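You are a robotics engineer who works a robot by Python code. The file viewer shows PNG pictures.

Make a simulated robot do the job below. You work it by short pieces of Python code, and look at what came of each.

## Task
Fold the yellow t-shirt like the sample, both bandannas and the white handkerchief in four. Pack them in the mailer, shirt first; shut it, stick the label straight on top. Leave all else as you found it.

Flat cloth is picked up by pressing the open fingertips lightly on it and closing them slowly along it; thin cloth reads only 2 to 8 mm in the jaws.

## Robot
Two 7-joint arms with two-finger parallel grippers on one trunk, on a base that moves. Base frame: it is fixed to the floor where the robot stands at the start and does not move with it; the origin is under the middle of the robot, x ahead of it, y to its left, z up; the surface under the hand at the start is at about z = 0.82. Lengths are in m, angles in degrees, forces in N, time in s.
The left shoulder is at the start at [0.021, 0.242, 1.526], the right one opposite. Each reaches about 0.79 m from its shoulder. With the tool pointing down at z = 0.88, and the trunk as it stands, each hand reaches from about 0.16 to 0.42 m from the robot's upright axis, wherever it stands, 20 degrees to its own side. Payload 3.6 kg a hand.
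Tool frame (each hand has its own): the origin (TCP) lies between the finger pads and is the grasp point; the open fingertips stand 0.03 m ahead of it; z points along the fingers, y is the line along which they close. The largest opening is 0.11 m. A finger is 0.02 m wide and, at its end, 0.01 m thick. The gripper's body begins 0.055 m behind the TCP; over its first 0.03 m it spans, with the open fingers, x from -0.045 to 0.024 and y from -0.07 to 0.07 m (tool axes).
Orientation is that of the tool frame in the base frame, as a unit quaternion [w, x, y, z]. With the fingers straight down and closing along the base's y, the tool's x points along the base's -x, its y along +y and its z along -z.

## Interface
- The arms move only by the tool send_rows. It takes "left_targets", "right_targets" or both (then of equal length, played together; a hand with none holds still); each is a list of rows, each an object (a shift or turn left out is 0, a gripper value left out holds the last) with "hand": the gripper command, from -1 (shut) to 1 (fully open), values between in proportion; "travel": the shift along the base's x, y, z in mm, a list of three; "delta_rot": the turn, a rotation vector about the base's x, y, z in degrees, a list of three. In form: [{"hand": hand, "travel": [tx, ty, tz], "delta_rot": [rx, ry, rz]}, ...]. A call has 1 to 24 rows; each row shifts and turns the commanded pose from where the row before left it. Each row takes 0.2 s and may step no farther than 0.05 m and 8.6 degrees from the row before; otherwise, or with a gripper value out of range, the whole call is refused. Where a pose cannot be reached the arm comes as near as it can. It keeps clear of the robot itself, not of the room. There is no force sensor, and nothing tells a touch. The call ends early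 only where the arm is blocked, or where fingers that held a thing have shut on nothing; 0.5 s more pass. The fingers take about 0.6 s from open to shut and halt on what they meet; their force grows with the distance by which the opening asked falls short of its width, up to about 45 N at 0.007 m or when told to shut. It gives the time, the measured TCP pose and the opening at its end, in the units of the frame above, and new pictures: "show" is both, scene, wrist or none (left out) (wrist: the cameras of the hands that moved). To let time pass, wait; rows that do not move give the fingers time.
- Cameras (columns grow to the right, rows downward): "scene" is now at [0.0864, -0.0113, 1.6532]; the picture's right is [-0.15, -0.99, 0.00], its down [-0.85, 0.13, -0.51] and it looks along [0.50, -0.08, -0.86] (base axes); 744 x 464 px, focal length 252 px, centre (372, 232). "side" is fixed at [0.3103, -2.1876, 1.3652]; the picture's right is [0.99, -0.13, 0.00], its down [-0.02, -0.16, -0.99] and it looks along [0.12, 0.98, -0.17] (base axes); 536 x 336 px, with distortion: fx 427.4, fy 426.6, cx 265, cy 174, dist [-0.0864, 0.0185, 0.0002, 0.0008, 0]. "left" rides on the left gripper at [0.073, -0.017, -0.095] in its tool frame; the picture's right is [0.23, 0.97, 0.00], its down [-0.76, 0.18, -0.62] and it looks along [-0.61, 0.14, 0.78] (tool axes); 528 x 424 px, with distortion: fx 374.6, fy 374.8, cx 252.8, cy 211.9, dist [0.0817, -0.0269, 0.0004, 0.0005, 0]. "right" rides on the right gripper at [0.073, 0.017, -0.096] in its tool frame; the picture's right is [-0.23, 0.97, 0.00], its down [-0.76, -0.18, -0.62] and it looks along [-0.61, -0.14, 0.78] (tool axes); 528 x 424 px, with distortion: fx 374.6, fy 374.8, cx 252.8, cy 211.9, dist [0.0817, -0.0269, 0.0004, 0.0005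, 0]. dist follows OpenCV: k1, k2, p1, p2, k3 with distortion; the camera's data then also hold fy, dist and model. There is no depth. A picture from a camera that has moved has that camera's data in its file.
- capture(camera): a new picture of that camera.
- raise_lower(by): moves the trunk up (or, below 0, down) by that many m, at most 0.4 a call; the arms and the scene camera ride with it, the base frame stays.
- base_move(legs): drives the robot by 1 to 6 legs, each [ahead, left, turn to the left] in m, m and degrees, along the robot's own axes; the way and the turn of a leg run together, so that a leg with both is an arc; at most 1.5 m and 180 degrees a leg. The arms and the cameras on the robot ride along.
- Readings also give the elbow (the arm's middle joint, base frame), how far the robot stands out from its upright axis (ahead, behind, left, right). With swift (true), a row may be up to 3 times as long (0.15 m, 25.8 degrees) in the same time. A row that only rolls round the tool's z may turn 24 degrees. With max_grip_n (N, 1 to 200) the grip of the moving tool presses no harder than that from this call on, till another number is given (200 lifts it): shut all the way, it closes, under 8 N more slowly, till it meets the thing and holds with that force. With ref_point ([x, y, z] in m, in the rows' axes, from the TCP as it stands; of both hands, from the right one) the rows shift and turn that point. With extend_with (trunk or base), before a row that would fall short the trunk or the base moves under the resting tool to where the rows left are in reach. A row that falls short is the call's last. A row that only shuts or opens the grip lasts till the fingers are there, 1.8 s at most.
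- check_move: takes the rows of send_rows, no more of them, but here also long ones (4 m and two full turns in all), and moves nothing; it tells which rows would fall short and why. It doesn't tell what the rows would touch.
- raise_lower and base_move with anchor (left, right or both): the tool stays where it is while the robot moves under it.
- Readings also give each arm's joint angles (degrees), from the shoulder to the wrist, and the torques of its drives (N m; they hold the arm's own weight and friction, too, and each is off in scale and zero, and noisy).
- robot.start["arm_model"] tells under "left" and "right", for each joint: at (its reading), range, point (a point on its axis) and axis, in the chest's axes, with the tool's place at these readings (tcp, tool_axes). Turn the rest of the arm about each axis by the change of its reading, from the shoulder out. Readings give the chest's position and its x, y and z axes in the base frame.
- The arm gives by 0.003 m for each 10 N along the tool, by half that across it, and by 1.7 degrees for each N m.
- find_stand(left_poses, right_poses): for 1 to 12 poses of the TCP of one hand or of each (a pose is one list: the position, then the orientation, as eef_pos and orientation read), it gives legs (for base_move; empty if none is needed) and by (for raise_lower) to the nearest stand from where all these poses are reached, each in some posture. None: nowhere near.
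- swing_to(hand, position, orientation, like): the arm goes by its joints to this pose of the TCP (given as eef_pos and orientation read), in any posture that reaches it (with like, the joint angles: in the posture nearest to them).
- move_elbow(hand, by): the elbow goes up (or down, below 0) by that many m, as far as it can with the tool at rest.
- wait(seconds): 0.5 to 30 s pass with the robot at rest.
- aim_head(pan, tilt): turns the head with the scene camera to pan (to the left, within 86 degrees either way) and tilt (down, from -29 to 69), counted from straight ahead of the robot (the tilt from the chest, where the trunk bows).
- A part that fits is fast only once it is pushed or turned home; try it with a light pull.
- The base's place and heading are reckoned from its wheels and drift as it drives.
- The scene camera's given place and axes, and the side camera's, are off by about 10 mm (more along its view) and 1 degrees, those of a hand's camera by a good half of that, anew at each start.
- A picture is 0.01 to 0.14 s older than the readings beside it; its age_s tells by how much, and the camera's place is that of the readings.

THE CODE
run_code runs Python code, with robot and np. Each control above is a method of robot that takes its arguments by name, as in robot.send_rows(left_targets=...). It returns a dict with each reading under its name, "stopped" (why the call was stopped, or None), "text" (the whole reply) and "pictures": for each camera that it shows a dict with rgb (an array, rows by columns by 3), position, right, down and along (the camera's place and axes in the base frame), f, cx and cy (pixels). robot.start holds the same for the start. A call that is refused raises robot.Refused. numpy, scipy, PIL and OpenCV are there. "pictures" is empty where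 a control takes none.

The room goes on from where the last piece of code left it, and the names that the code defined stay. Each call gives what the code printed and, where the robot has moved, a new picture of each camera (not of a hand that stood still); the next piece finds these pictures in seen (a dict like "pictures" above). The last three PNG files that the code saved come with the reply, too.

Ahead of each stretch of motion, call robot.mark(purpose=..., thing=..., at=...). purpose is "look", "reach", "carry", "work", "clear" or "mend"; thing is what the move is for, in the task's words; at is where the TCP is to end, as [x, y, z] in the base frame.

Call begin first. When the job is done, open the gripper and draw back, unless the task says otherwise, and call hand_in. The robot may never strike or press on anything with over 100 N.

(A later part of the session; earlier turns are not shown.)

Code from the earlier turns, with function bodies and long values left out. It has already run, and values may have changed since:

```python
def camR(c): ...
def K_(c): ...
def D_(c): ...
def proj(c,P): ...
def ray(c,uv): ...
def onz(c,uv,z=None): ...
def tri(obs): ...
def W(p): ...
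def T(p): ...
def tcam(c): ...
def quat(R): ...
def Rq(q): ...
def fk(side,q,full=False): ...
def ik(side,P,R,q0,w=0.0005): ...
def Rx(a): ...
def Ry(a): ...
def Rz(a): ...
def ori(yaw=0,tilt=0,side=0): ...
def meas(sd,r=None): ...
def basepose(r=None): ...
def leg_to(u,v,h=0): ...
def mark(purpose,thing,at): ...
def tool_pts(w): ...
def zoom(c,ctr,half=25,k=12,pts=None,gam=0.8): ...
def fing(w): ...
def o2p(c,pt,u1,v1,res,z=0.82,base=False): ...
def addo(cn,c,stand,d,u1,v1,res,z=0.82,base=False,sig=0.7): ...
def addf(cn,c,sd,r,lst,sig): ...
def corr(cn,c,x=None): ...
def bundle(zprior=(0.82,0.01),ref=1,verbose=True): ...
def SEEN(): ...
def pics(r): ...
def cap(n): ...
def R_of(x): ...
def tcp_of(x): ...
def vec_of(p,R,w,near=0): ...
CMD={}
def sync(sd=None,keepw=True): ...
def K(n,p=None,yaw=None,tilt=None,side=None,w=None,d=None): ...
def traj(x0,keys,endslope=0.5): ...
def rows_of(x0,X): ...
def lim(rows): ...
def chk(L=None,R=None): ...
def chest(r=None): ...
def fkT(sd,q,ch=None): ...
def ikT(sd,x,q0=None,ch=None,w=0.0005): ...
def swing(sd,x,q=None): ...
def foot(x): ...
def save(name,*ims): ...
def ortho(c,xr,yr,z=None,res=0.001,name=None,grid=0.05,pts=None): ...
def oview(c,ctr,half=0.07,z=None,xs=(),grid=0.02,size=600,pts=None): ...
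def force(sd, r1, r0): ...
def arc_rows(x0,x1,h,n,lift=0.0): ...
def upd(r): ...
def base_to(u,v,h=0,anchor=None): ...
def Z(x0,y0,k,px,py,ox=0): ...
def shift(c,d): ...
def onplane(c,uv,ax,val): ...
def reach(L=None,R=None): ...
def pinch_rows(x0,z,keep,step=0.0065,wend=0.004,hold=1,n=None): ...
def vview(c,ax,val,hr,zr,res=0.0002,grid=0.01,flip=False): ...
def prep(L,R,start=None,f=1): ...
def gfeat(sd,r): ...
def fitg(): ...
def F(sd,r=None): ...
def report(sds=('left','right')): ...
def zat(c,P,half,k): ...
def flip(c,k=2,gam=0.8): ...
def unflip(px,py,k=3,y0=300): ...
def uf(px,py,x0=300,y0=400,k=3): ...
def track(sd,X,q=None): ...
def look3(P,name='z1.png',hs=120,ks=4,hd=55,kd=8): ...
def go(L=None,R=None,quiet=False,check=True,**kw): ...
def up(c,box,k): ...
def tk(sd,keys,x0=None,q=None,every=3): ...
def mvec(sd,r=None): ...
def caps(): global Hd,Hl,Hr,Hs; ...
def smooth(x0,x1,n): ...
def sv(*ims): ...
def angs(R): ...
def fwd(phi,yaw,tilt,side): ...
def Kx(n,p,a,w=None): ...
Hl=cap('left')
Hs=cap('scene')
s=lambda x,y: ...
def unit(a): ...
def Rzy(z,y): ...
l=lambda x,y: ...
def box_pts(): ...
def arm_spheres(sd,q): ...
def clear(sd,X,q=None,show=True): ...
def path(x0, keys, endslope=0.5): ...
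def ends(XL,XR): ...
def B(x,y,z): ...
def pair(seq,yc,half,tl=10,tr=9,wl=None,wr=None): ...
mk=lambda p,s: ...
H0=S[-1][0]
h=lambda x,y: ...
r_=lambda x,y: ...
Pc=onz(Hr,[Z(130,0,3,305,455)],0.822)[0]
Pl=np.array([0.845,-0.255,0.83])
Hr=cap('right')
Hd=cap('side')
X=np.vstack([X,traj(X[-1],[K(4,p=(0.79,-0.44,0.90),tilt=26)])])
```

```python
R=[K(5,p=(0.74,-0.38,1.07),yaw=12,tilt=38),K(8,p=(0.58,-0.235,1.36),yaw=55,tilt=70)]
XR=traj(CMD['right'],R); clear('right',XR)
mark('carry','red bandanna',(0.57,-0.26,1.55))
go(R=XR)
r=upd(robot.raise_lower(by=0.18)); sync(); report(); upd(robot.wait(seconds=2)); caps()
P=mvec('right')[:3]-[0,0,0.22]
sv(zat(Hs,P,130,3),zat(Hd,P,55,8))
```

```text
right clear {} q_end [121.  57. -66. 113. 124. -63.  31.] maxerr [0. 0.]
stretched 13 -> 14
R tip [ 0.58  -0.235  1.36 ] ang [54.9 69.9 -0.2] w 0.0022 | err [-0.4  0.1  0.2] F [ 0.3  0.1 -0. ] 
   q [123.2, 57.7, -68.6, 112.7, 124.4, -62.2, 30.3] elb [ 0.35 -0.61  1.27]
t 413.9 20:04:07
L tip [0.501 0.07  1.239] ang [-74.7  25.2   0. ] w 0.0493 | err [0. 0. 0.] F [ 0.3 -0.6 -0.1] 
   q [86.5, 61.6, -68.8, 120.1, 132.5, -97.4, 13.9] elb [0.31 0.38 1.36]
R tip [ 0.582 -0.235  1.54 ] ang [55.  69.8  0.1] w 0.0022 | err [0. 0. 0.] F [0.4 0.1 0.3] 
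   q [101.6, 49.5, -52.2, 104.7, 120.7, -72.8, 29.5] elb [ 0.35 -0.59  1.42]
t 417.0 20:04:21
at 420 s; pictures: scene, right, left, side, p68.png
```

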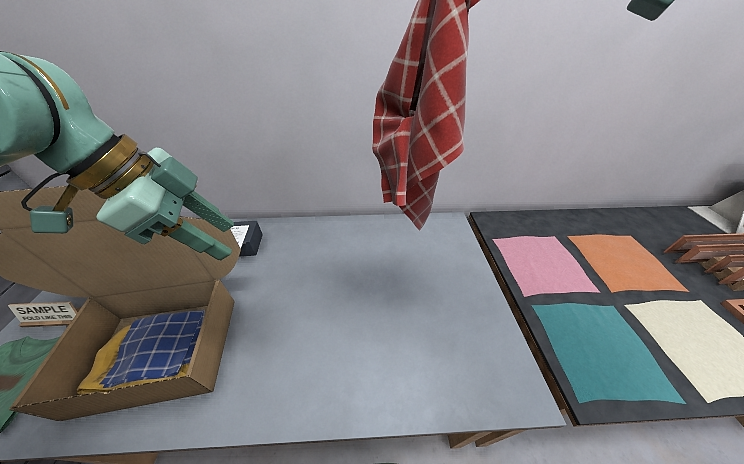

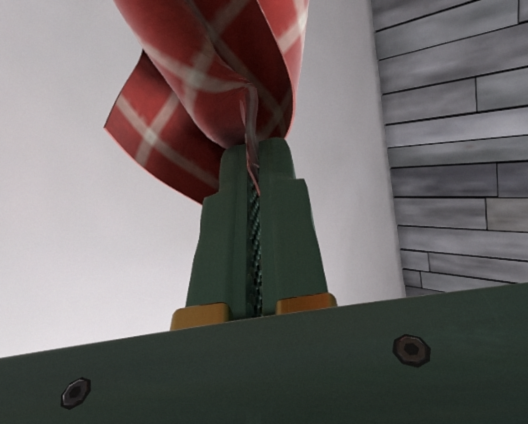

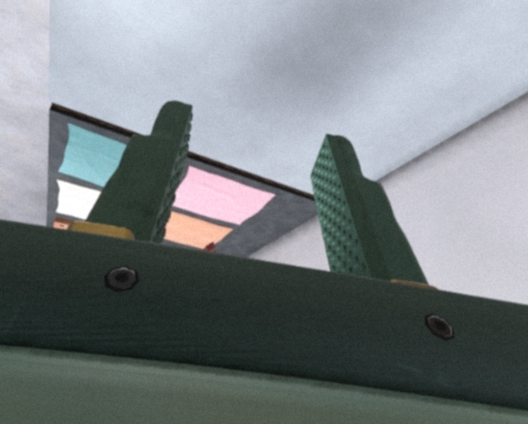

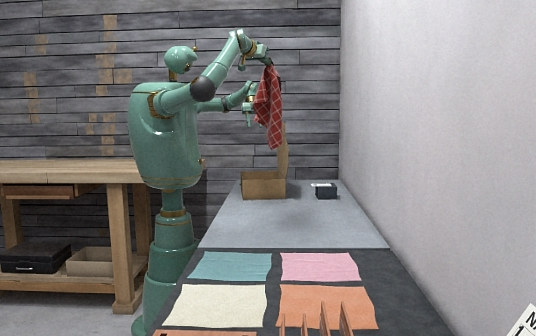

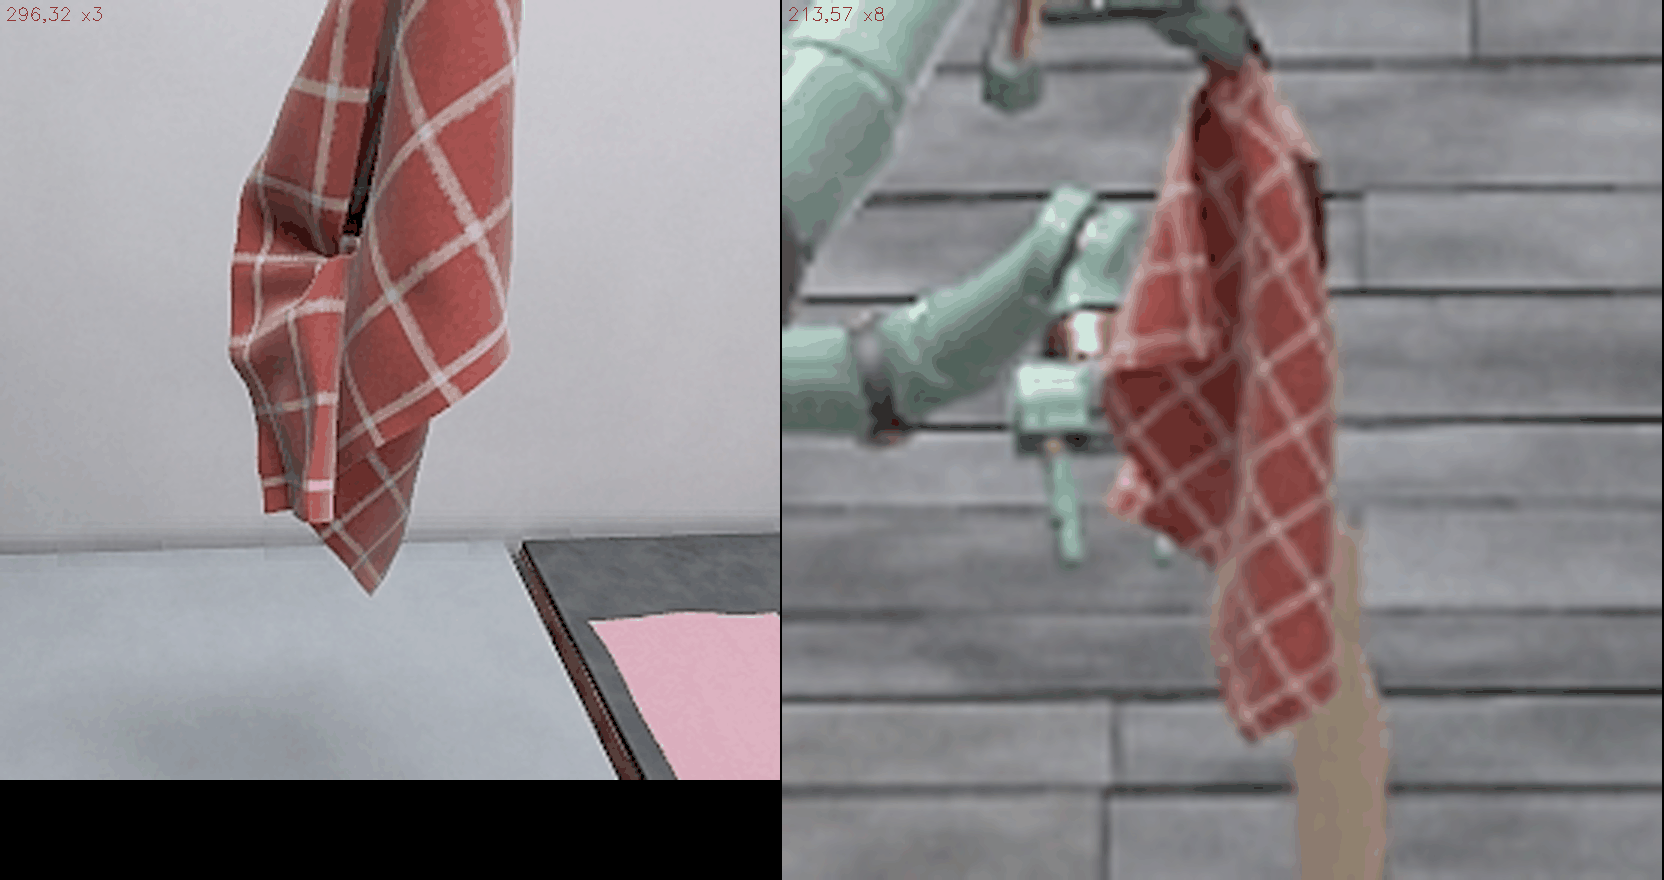

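```python
upd(robot.wait(seconds=4)); caps()
sv(zoom(Hs,(415,200),half=40,k=11,gam=0.6),zoom(Hd,(273,135),half=20,k=22,gam=0.6))
```

```text
at 424 s; pictures: scene, side, p69.png
```

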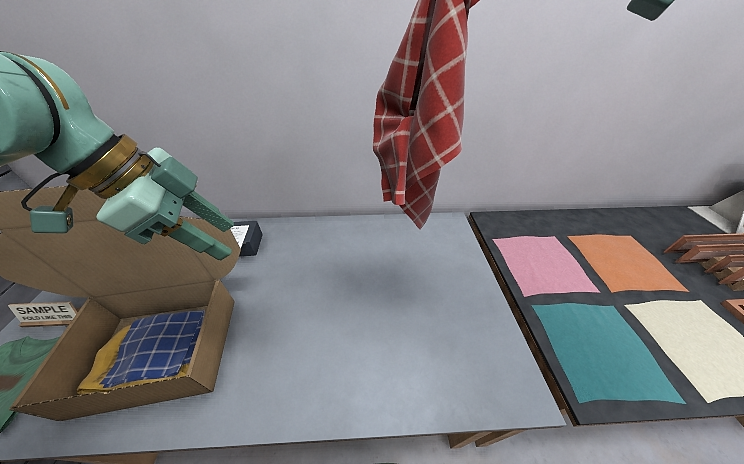

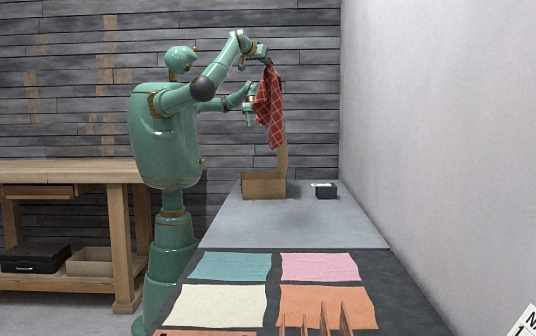

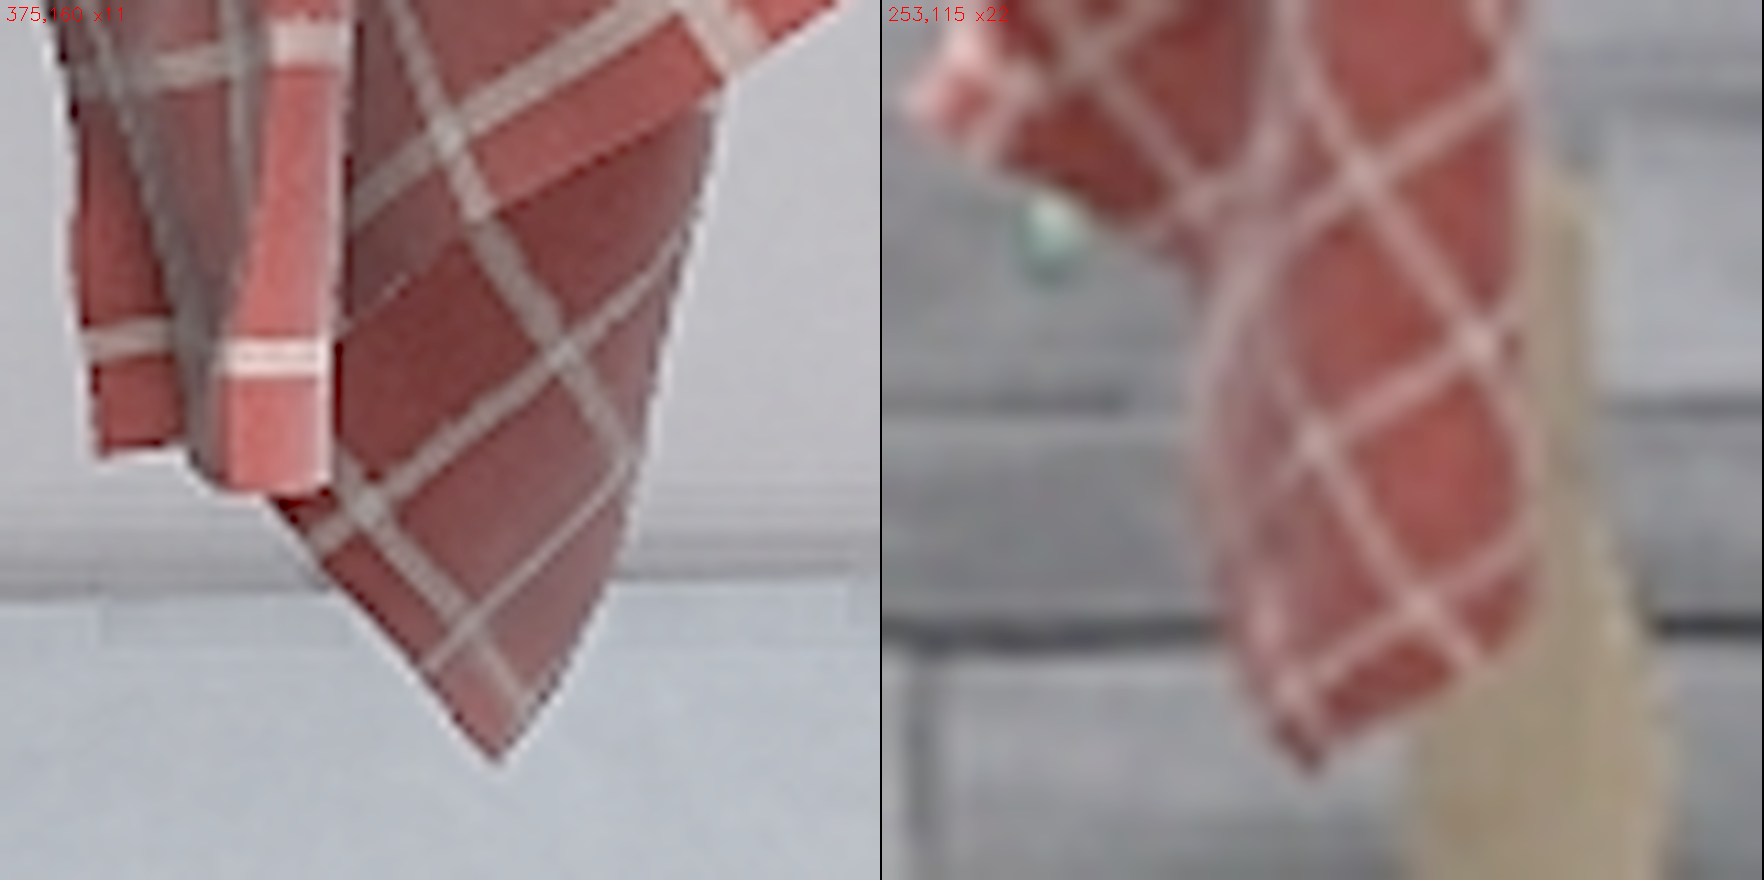

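```python
h=lambda x,y:Z(375,160,11,x,y); s=lambda x,y:Z(253,115,22,x,y,882)
Q={}
for nm,a,b in [('tip',(497,767),(1312,775)),('x1',(470,628),(1295,690)),('xl',(368,510),(1225,530)),('xr',(628,462),(1420,605)),('xd',(562,348),(1315,445))]:
    Q[nm],res=tri([(Hs,h(*a)),(Hd,s(*b))]); print(nm,Q[nm],res)
```

```text
tip [ 0.599 -0.251  1.158] [array([0. , 0.2]), array([ 0.1, -0.1])]
x1 [ 0.601 -0.244  1.18 ] [array([0.5, 4.1]), array([ 1.3, -1.4])]
xl [ 0.588 -0.221  1.213] [array([0.7, 6.4]), array([ 1.7, -2.1])]
xr [ 0.625 -0.275  1.199] [array([0.3, 3.6]), array([ 1. , -1.3])]
xd [ 0.606 -0.254  1.233] [array([0.4, 6.1]), array([ 1.5, -2.1])]
at 424 s; pictures: none, as the robot has not moved
```

```python
c3=Q['tip']
for yaw,tl in [(-58,118),(-62,122),(-68,120)]:
    d=ori(yaw,tl,0)[:,2]
    XL=traj(CMD['left'],[K(8,p=(0.53,-0.10,1.16),yaw=yaw-6,tilt=80),K(7,p=c3-0.03*d+[0,0,0.006],yaw=yaw,tilt=tl,w=0.05),K(3,p=c3+0.012*d+[0,0,0.008])])
    o=clear('left',XL); print(np.round(o[::3,:7])); print(reach(XL))
```

```text
left clear {} q_end [ 44.   9. -75.  72.  36.  44. -16.] maxerr [0. 0.]
[[ 83.  62. -67. 121. 128. -91.  11.]
 [ 64.  63. -63. 127. 106. -58.   3.]
 [ 42.  53. -59. 124.  76. -26.  -3.]
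 [ 36.  40. -66. 112.  60.   4. -15.]
 [ 39.  23. -75.  89.  39.  37. -17.]
 [ 42.  12. -76.  75.  34.  46. -17.]]
every row is in reach
left clear {} q_end [  21.  -15.  -22.   65.  146.  -56. -112.] maxerr [0. 0.]
[[  83.   62.  -67.  121.  129.  -91.   11.]
 [  65.   62.  -63.  125.  109.  -59.   -0.]
 [  44.   53.  -60.  122.   91.  -27.  -17.]
 [  20.   29.  -42.  109.  115.  -24.  -66.]
 [  13.   -2.  -25.   83.  142.  -50. -102.]
 [  18.  -13.  -21.   67.  148.  -59. -111.]]
every row is in reach
left clear {} q_end [  25.  -11.  -25.   64.  147.  -58. -105.] maxerr [0. 0.]
[[  83.   62.  -67.  121.  129.  -91.   11.]
 [  64.   62.  -62.  123.  113.  -61.   -5.]
 [  43.   51.  -57.  118.  108.  -33.  -32.]
 [  24.   29.  -41.  104.  126.  -35.  -68.]
 [  17.    2.  -27.   80.  144.  -54.  -96.]
 [  22.   -9.  -24.   65.  149.  -61. -105.]]
every row is in reach
at 424 s; pictures: scene, side
```

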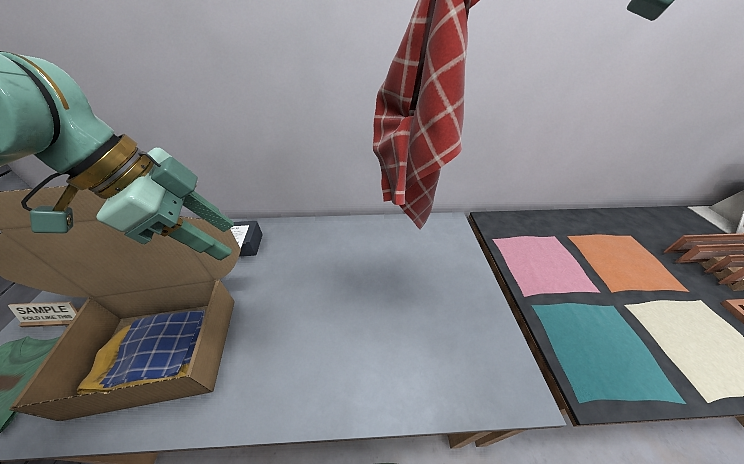

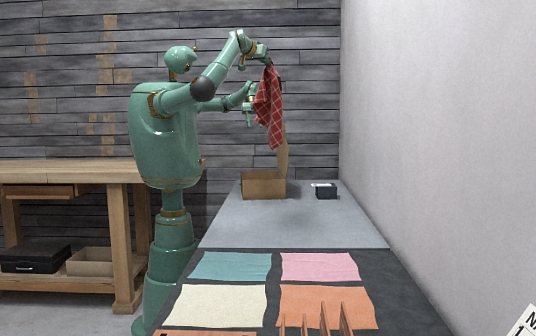

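```python
d=ori(-68,120,0)[:,2]
XL=traj(CMD['left'],[K(8,p=(0.535,-0.10,1.15),yaw=-76,tilt=80),K(7,p=c3-0.028*d+[0,0,0.004],yaw=-68,tilt=120,w=0.05)])
mark('reach','red bandanna',c3-0.02*d)
go(XL); caps()
x=mvec('left'); Qp=[x[:3]+R_of(x)[:,1]*s_*0.025+d*k for s_ in(-1,0,1) for k in (0,0.02,0.04)]
sv(zoom(Hl,(260,130),half=130,k=3,gam=0.5,pts=proj(Hl,Qp)),zoom(Hs,(410,220),half=35,k=11,gam=0.6,pts=proj(Hs,Qp)))
```

```text
L tip [ 0.589 -0.229  1.149] ang [-68.2 120.   -0. ] w 0.0493 | err [-0.8 -0.4  0.9] F [-0.8  1.4  0.5] 
   q [20.0, -8.4, -22.4, 67.5, 147.5, -62.7, -102.7] elb [0.26 0.06 1.08]
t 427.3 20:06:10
at 428 s; pictures: scene, left, side, p70.png
```

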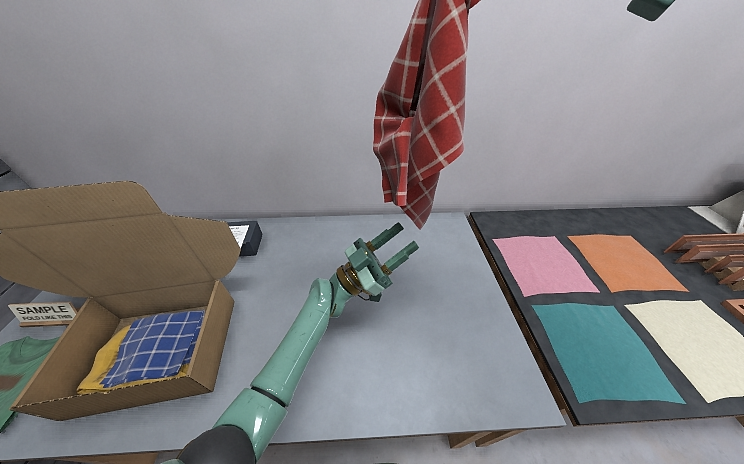

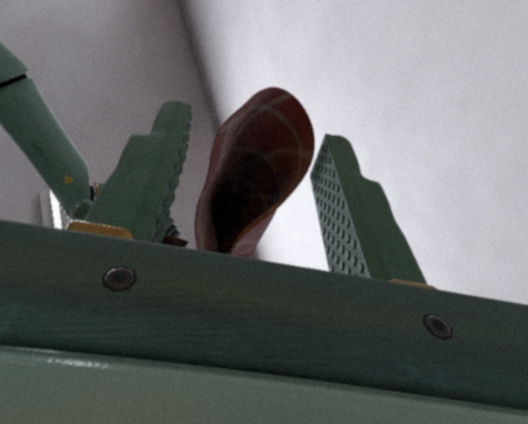

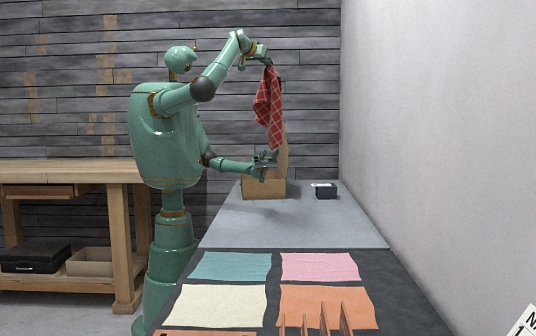

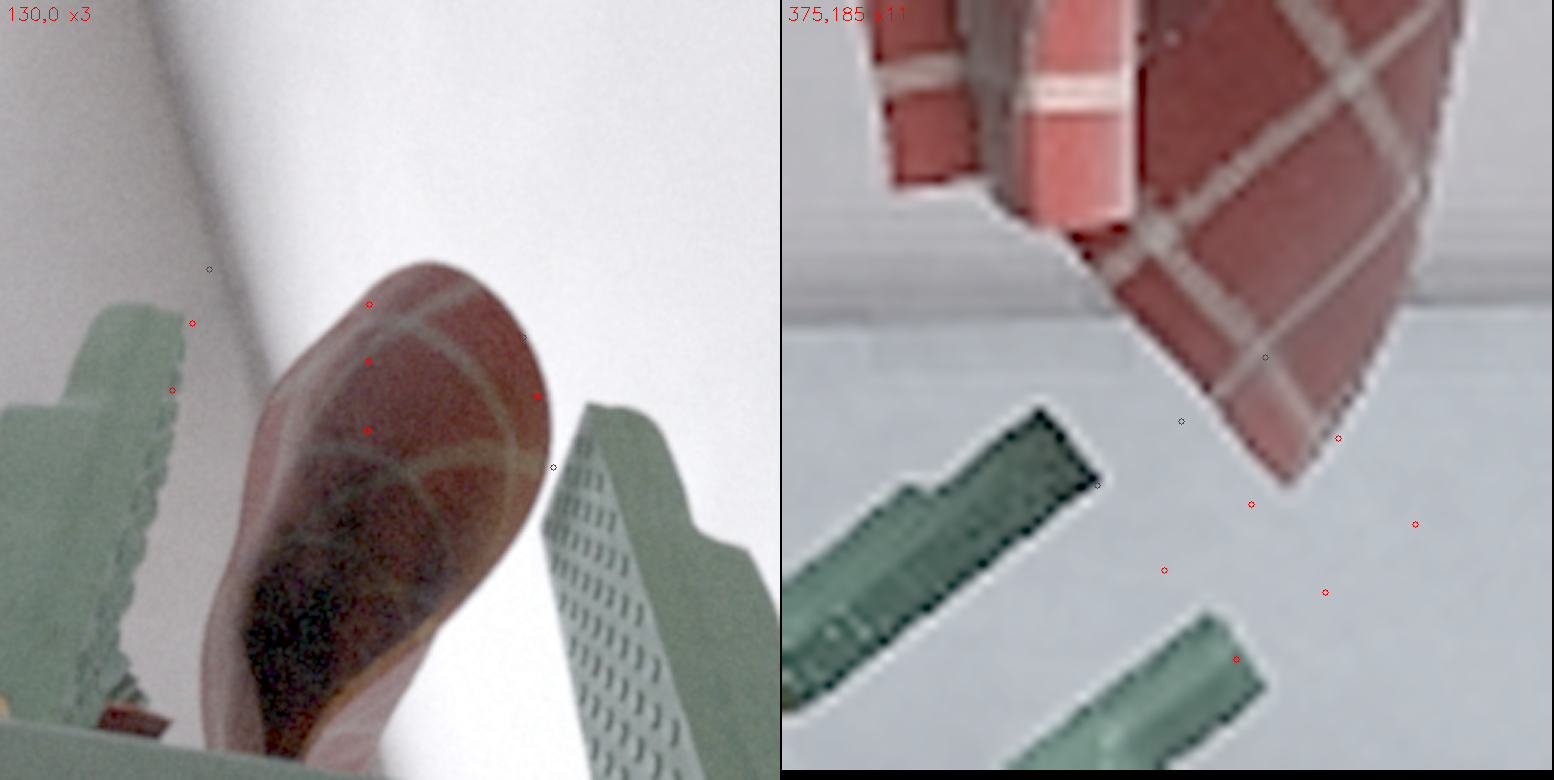

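```python
def epi(c0,uv,c1,zs): return np.array([proj(c1,onz(c0,[uv],z))[0] for z in zs])
zs=np.arange(1.14,1.20,0.01)
uv=Z(375,185,11,1288,488,782); uv1=Z(375,185,11,1260,350,782)
print(np.array([onz(Hs,[uv],z)[0] for z in zs]))
sv(zoom(Hl,(255,140),half=70,k=6,gam=0.45,pts=np.vstack([epi(Hs,uv,Hl,zs),epi(Hs,uv1,Hl,zs+0.02)])),zoom(Hd,(273,145),half=16,k=24,gam=0.6,pts=epi(Hs,uv,Hd,zs)))
print(epi(Hs,uv,Hl,zs))
```

```text
[[ 0.619 -0.259  1.14 ]
 [ 0.608 -0.256  1.15 ]
 [ 0.598 -0.252  1.16 ]
 [ 0.587 -0.249  1.17 ]
 [ 0.577 -0.245  1.18 ]
 [ 0.567 -0.242  1.19 ]
 [ 0.556 -0.239  1.2  ]]
[[306.655  56.719]
 [278.744  82.995]
 [252.952 107.163]
 [228.968 129.525]
 [206.533 150.337]
 [185.439 169.81 ]
 [165.515 188.118]]
at 428 s; pictures: p71.png
```

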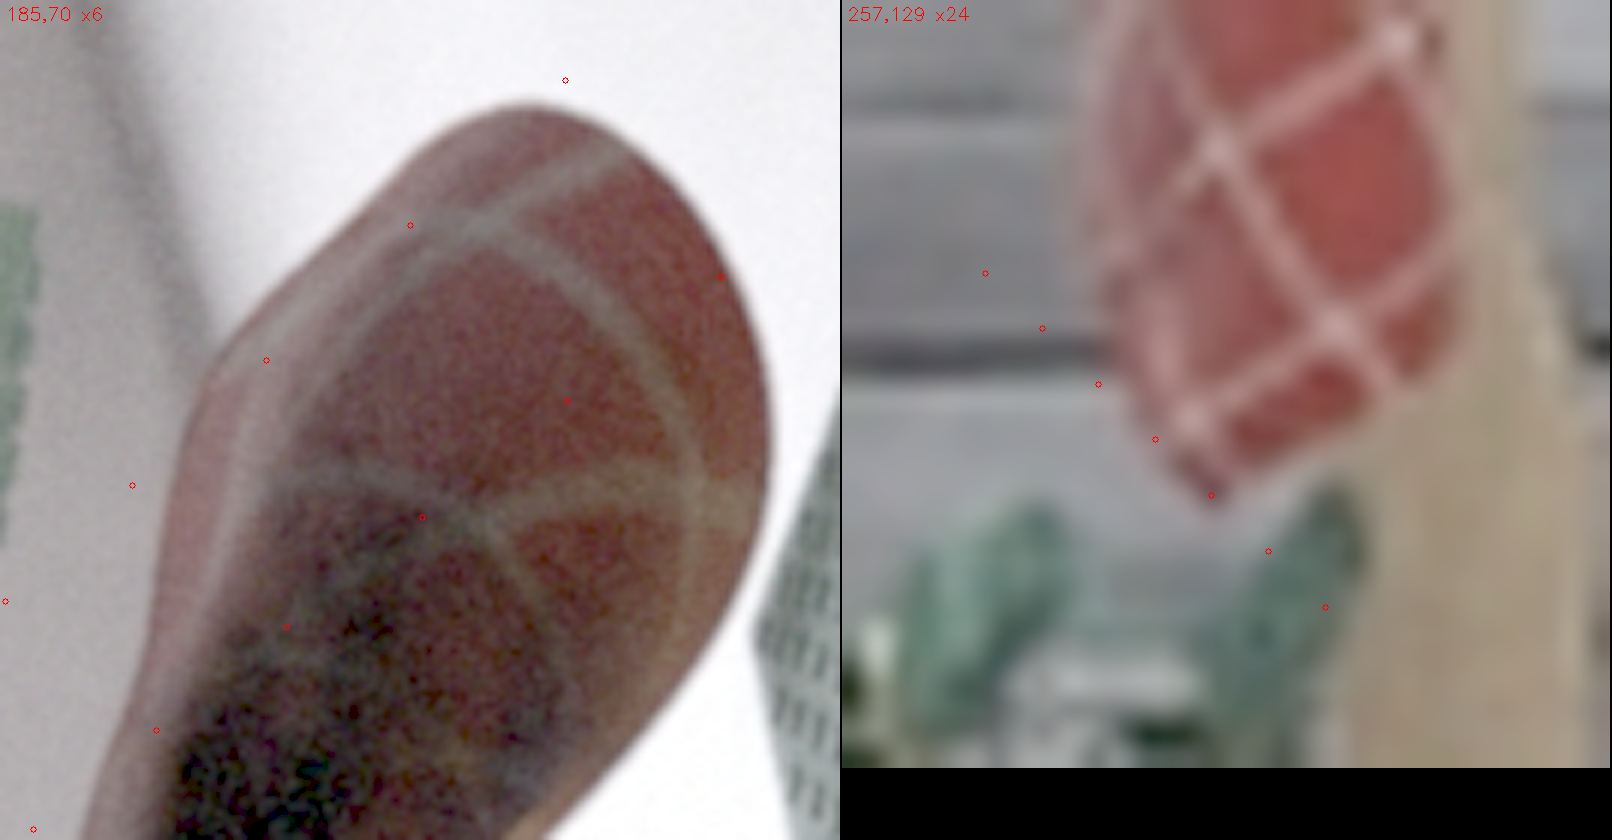

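```python
caps()
sv(zoom(Hl,(255,140),half=70,k=5,gam=0.45),zoom(Hs,(415,215),half=25,k=14,gam=0.6),zoom(Hd,(273,145),half=14,k=20,gam=0.6))
x=mvec('left'); print(proj(Hs,[x[:3]+R_of(x)[:,1]*s_*0.025 for s_ in(-1,1)]),proj(Hd,[x[:3]+R_of(x)[:,1]*s_*0.03 for s_ in(-1,1)]))
```

```text
[[415.736 244.491]
 [403.128 228.661]] [[263.69  151.476]
 [276.333 150.816]]
at 428 s; pictures: p72.png
```

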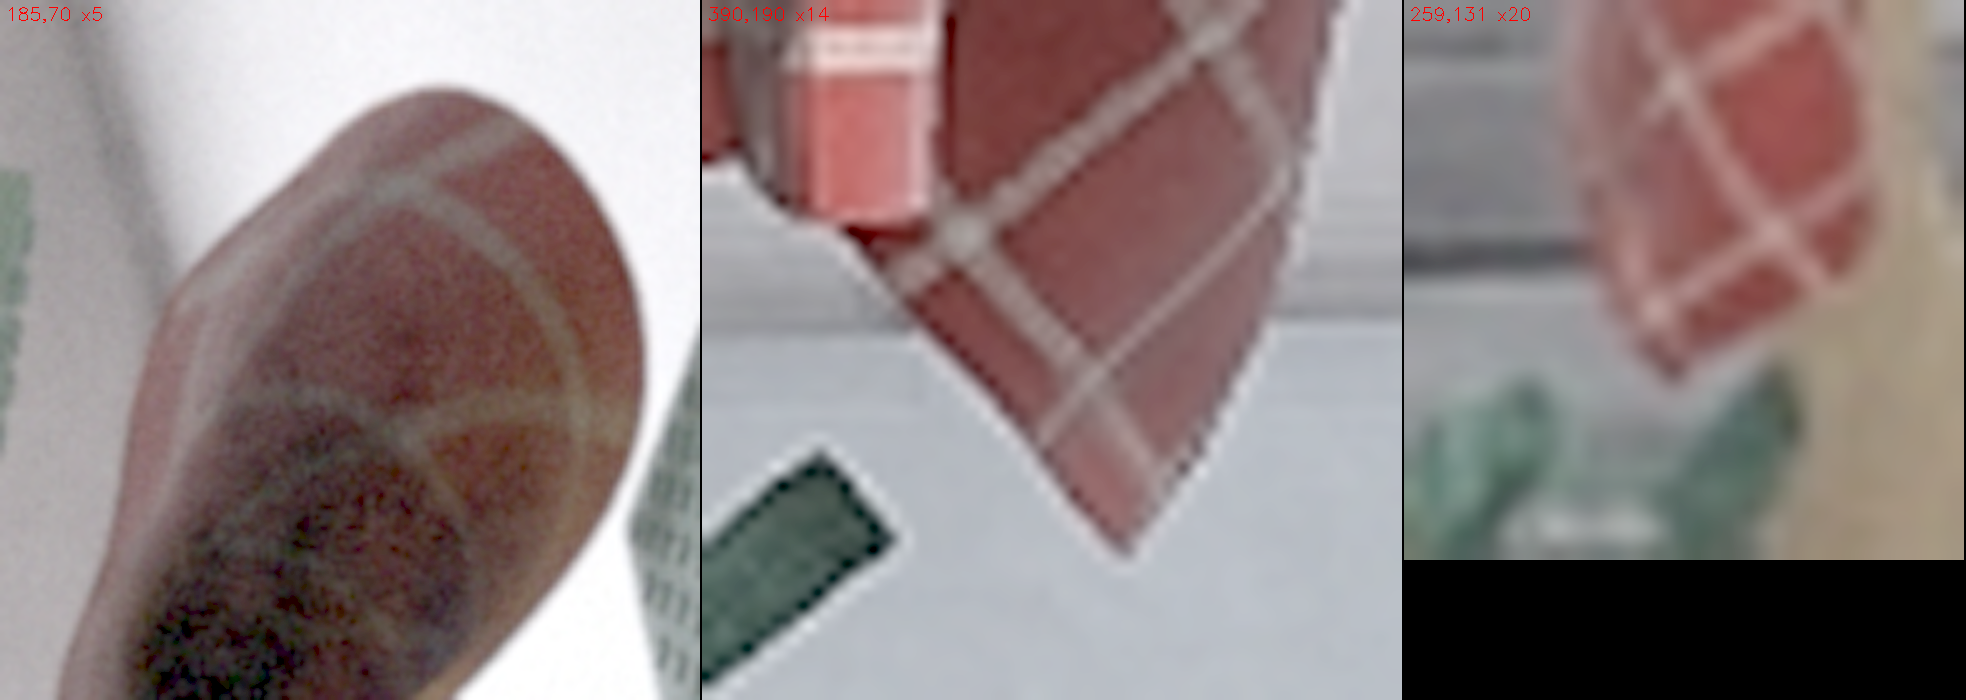

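```python
l=lambda x,y:Z(185,70,5,x,y); h=lambda x,y:Z(390,190,14,x,y,702); s=lambda x,y:Z(259,131,20,x,y,1404)
for nm,a,b in [('x1',(395,190),(1090,375)),('x1b',(215,300),(1090,375)),('xd',(405,435),(1210,45)),('xl',(235,400),(965,235)),('xr',(575,410),(1295,165)),('xrb',(395,190),(1295,165)),('tip',(450,88),(1125,558)),('tipb',(170,310),(1125,558))]:
    P,res=tri([(Hl,l(*a)),(Hs,h(*b))]); print(nm,P,res,'side zoom',((proj(Hd,P)[0]-[259,131]+.5)*20+[1404,0]).round())
```

```text
x1 [ 0.612 -0.253  1.175] [array([10.7, 13.9]), array([3.4, 2.2])] side zoom [1736.  303.]
x1b [ 0.596 -0.25   1.188] [array([12.7, 15.6]), array([4.2, 2.8])] side zoom [1663.  245.]
xd [ 0.623 -0.26   1.23 ] [array([2.1, 2.8]), array([1. , 0.5])] side zoom [1786.   57.]
xl [ 0.602 -0.239  1.204] [array([19.8, 27.3]), array([8. , 4.7])] side zoom [1691.  167.]
xr [ 0.632 -0.263  1.21 ] [array([-12.6, -16.1]), array([-5.6, -2.5])] side zoom [1826.  149.]
xrb [ 0.624 -0.277  1.207] [array([5. , 6.3]), array([2. , 1.3])] side zoom [1786.  171.]
tip [ 0.606 -0.254  1.15 ] [array([0.4, 0.5]), array([0.1, 0.1])] side zoom [1710.  417.]
tipb [ 0.584 -0.248  1.171] [array([2.2, 2.5]), array([0.6, 0.4])] side zoom [1607.  321.]
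at 428 s; pictures: none, as the robot has not moved
```

```python
X=traj(CMD['left'],[K(4,p=(0.597,-0.262,1.171),w=0.044),K(1),K(1)]); X[4:,6]=0
go(X); caps(); P=mvec('left')[:3]
sv(zoom(Hl,(255,140),half=100,k=3,gam=0.45),zat(Hs,P,28,12),zat(Hd,P,14,20))
```

```text
L tip [ 0.596 -0.262  1.172] ang [-68.2 119.8   0.5] w 0.0018 | err [-0.8  0.   1. ] F [0.  0.8 0.9] 
   q [23.6, -9.7, -27.8, 66.6, 149.0, -55.2, -106.9] elb [0.27 0.05 1.09]
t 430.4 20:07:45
at 431 s; pictures: scene, left, side, p73.png
```

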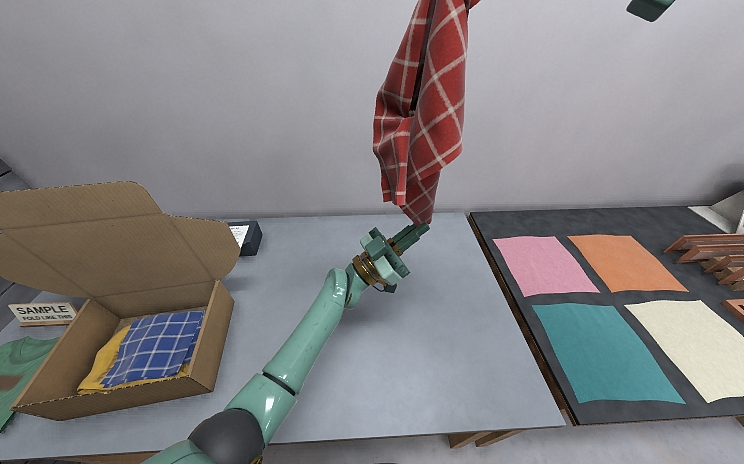

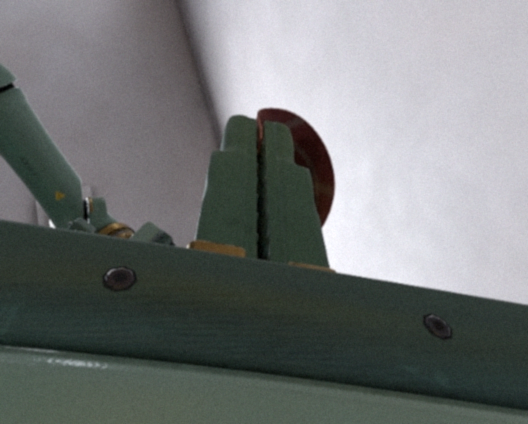

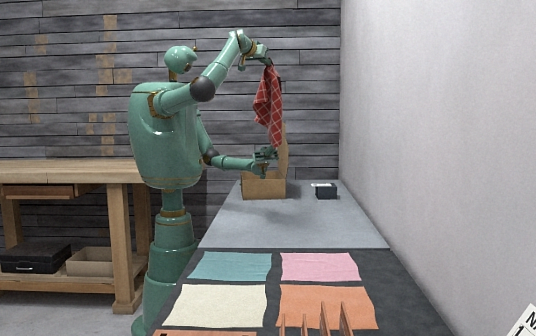

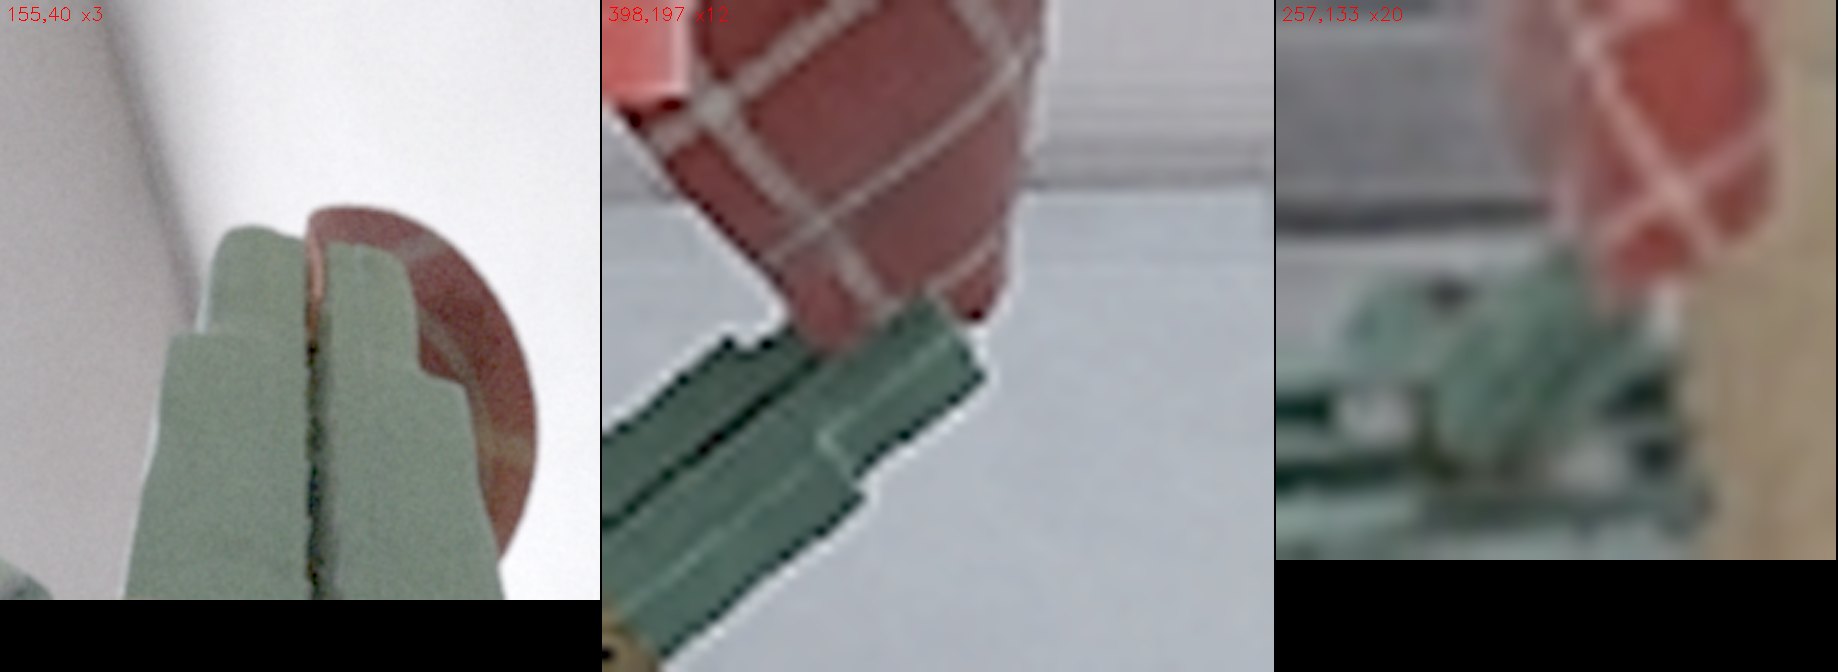

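```python
L=[K(7,p=(0.53,-0.05,1.31),yaw=-62,tilt=62),K(8,p=(0.53,-0.05,1.37),yaw=-20,tilt=12,side=-8),K(6)]
R=[K(7,p=(0.55,-0.30,1.43),yaw=52,tilt=76),K(8,p=(0.53,-0.20,1.10),yaw=60,tilt=86),K(2,p=(0.525,-0.185,1.08),tilt=90),K(4,p=(0.485,-0.215,1.05),yaw=58,tilt=100)]
XL=traj(CMD['left'],L);XR=traj(CMD['right'],R); XR[:15,6]=0; XR[15:,6]=0.05
print(np.linalg.norm(XL[:,:3]-XR[:,:3],axis=1)); oL=clear('left',XL);oR=clear('right',XR); print(np.round(oL[::3,:7]),np.round(oR[::3,:7])); print(reach(XL,XR))
```

```text
[0.346 0.319 0.296 0.284 0.283 0.285 0.278 0.26  0.24  0.227 0.229 0.246 0.27  0.294 0.309 0.314 0.32  0.33  0.342 0.354 0.363]
left clear {} q_end [ 117.   29.  -82.   97.  148. -113.   88.] maxerr [0.01 0.  ]
right clear {} q_end [-11.  23. -15. 101. 144. -50. -99.] maxerr [0. 0.]
[[  22.   -1.  -33.   80.  142.  -44.  -99.]
 [  36.   38.  -43.  121.   81.  -29.  -11.]
 [  63.   52.  -46.  130.   98.  -65.   27.]
 [  95.   42.  -63.  120.  118.  -96.   61.]
 [ 114.   32.  -79.  102.  142. -111.   83.]
 [ 117.   29.  -82.   97.  148. -113.   88.]
 [ 117.   29.  -82.   97.  148. -113.   88.]] [[100.  52. -52. 107. 120. -71.  29.]
 [ 90.  63. -48. 117. 118. -62.  24.]
 [ 76.  75. -47. 126. 113. -45.  14.]
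 [ 57.  77. -55. 133.  94. -19.   0.]
 [ 23.  58. -45. 122. 108. -12. -48.]
 [  6.  38. -32. 111. 122. -26. -74.]
 [ -5.  27. -21. 104. 136. -41. -92.]]
stretched 21 -> 26
every row is in reach
at 431 s; pictures: scene, side
```

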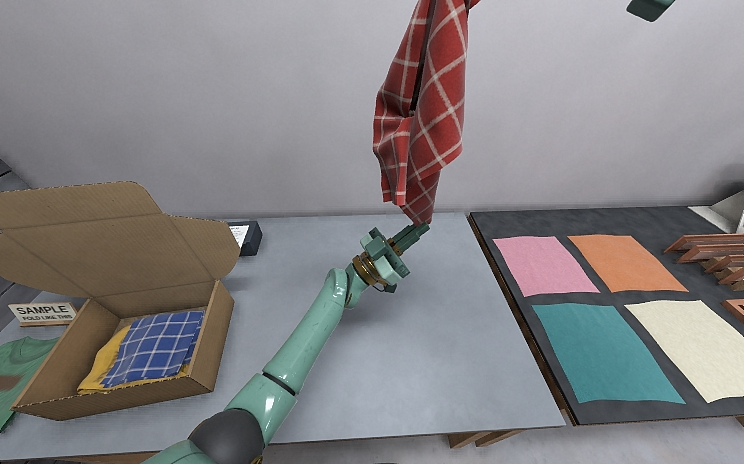

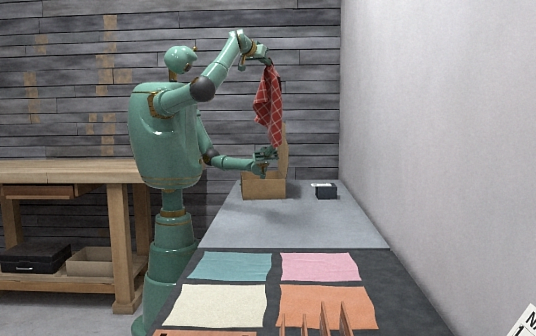

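```python
L=[K(9,p=(0.53,-0.05,1.31),yaw=-62,tilt=62),K(10,p=(0.53,-0.05,1.37),yaw=-20,tilt=12,side=-8),K(5)]
R=[K(8,p=(0.55,-0.30,1.42),yaw=60,tilt=76),K(10,p=(0.53,-0.195,1.09),yaw=68,tilt=88),K(2,p=(0.525,-0.185,1.075),tilt=91),K(4,p=(0.485,-0.215,1.05),yaw=60,tilt=100)]
XL=traj(CMD['left'],L);XR=traj(CMD['right'],R); XR[:18,6]=0; XR[18:,6]=0.05
print(np.linalg.norm(XL[:,:3]-XR[:,:3],axis=1).max(), np.round(track('right',XR)[:,5]))
mark('reach','red bandanna',(0.49,-0.23,1.05))
go(XL,XR); upd(robot.wait(seconds=4)); caps()
P=np.array([0.53,-0.05,1.12])
sv(zat(Hs,P,100,4),zat(Hd,P,55,8))
sv(Hr['rgb'],Hl['rgb'])
```

```text
0.3628360511305346 [-71. -69. -67. -64. -61. -57. -53. -49. -44. -38. -32. -28. -27. -27. -29. -32. -35. -37. -39. -41. -43. -45. -48. -50.]
L tip [ 0.53  -0.05   1.371] ang [-20.2  11.9  -7.9] w 0.0018 | err [ 0.1 -0.2  0.6] F [ 0.2 -0.   1.4] 
   q [149.6, 21.5, -126.4, 96.9, 163.9, -78.4, 53.8] elb [0.31 0.21 1.61]
R tip [ 0.483 -0.215  1.051] ang [ 58.4 100.2   1.8] w 0.0504 | err [-2.2 -0.3  0.6] F [0.5 0.1 0.8] 
   q [-9.9, 24.0, -15.4, 100.6, 146.0, -52.5, -98.3] elb [ 0.11 -0.48  1.08]
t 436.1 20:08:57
at 440 s; pictures: scene, right, left, side, p74.png, p75.png
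```

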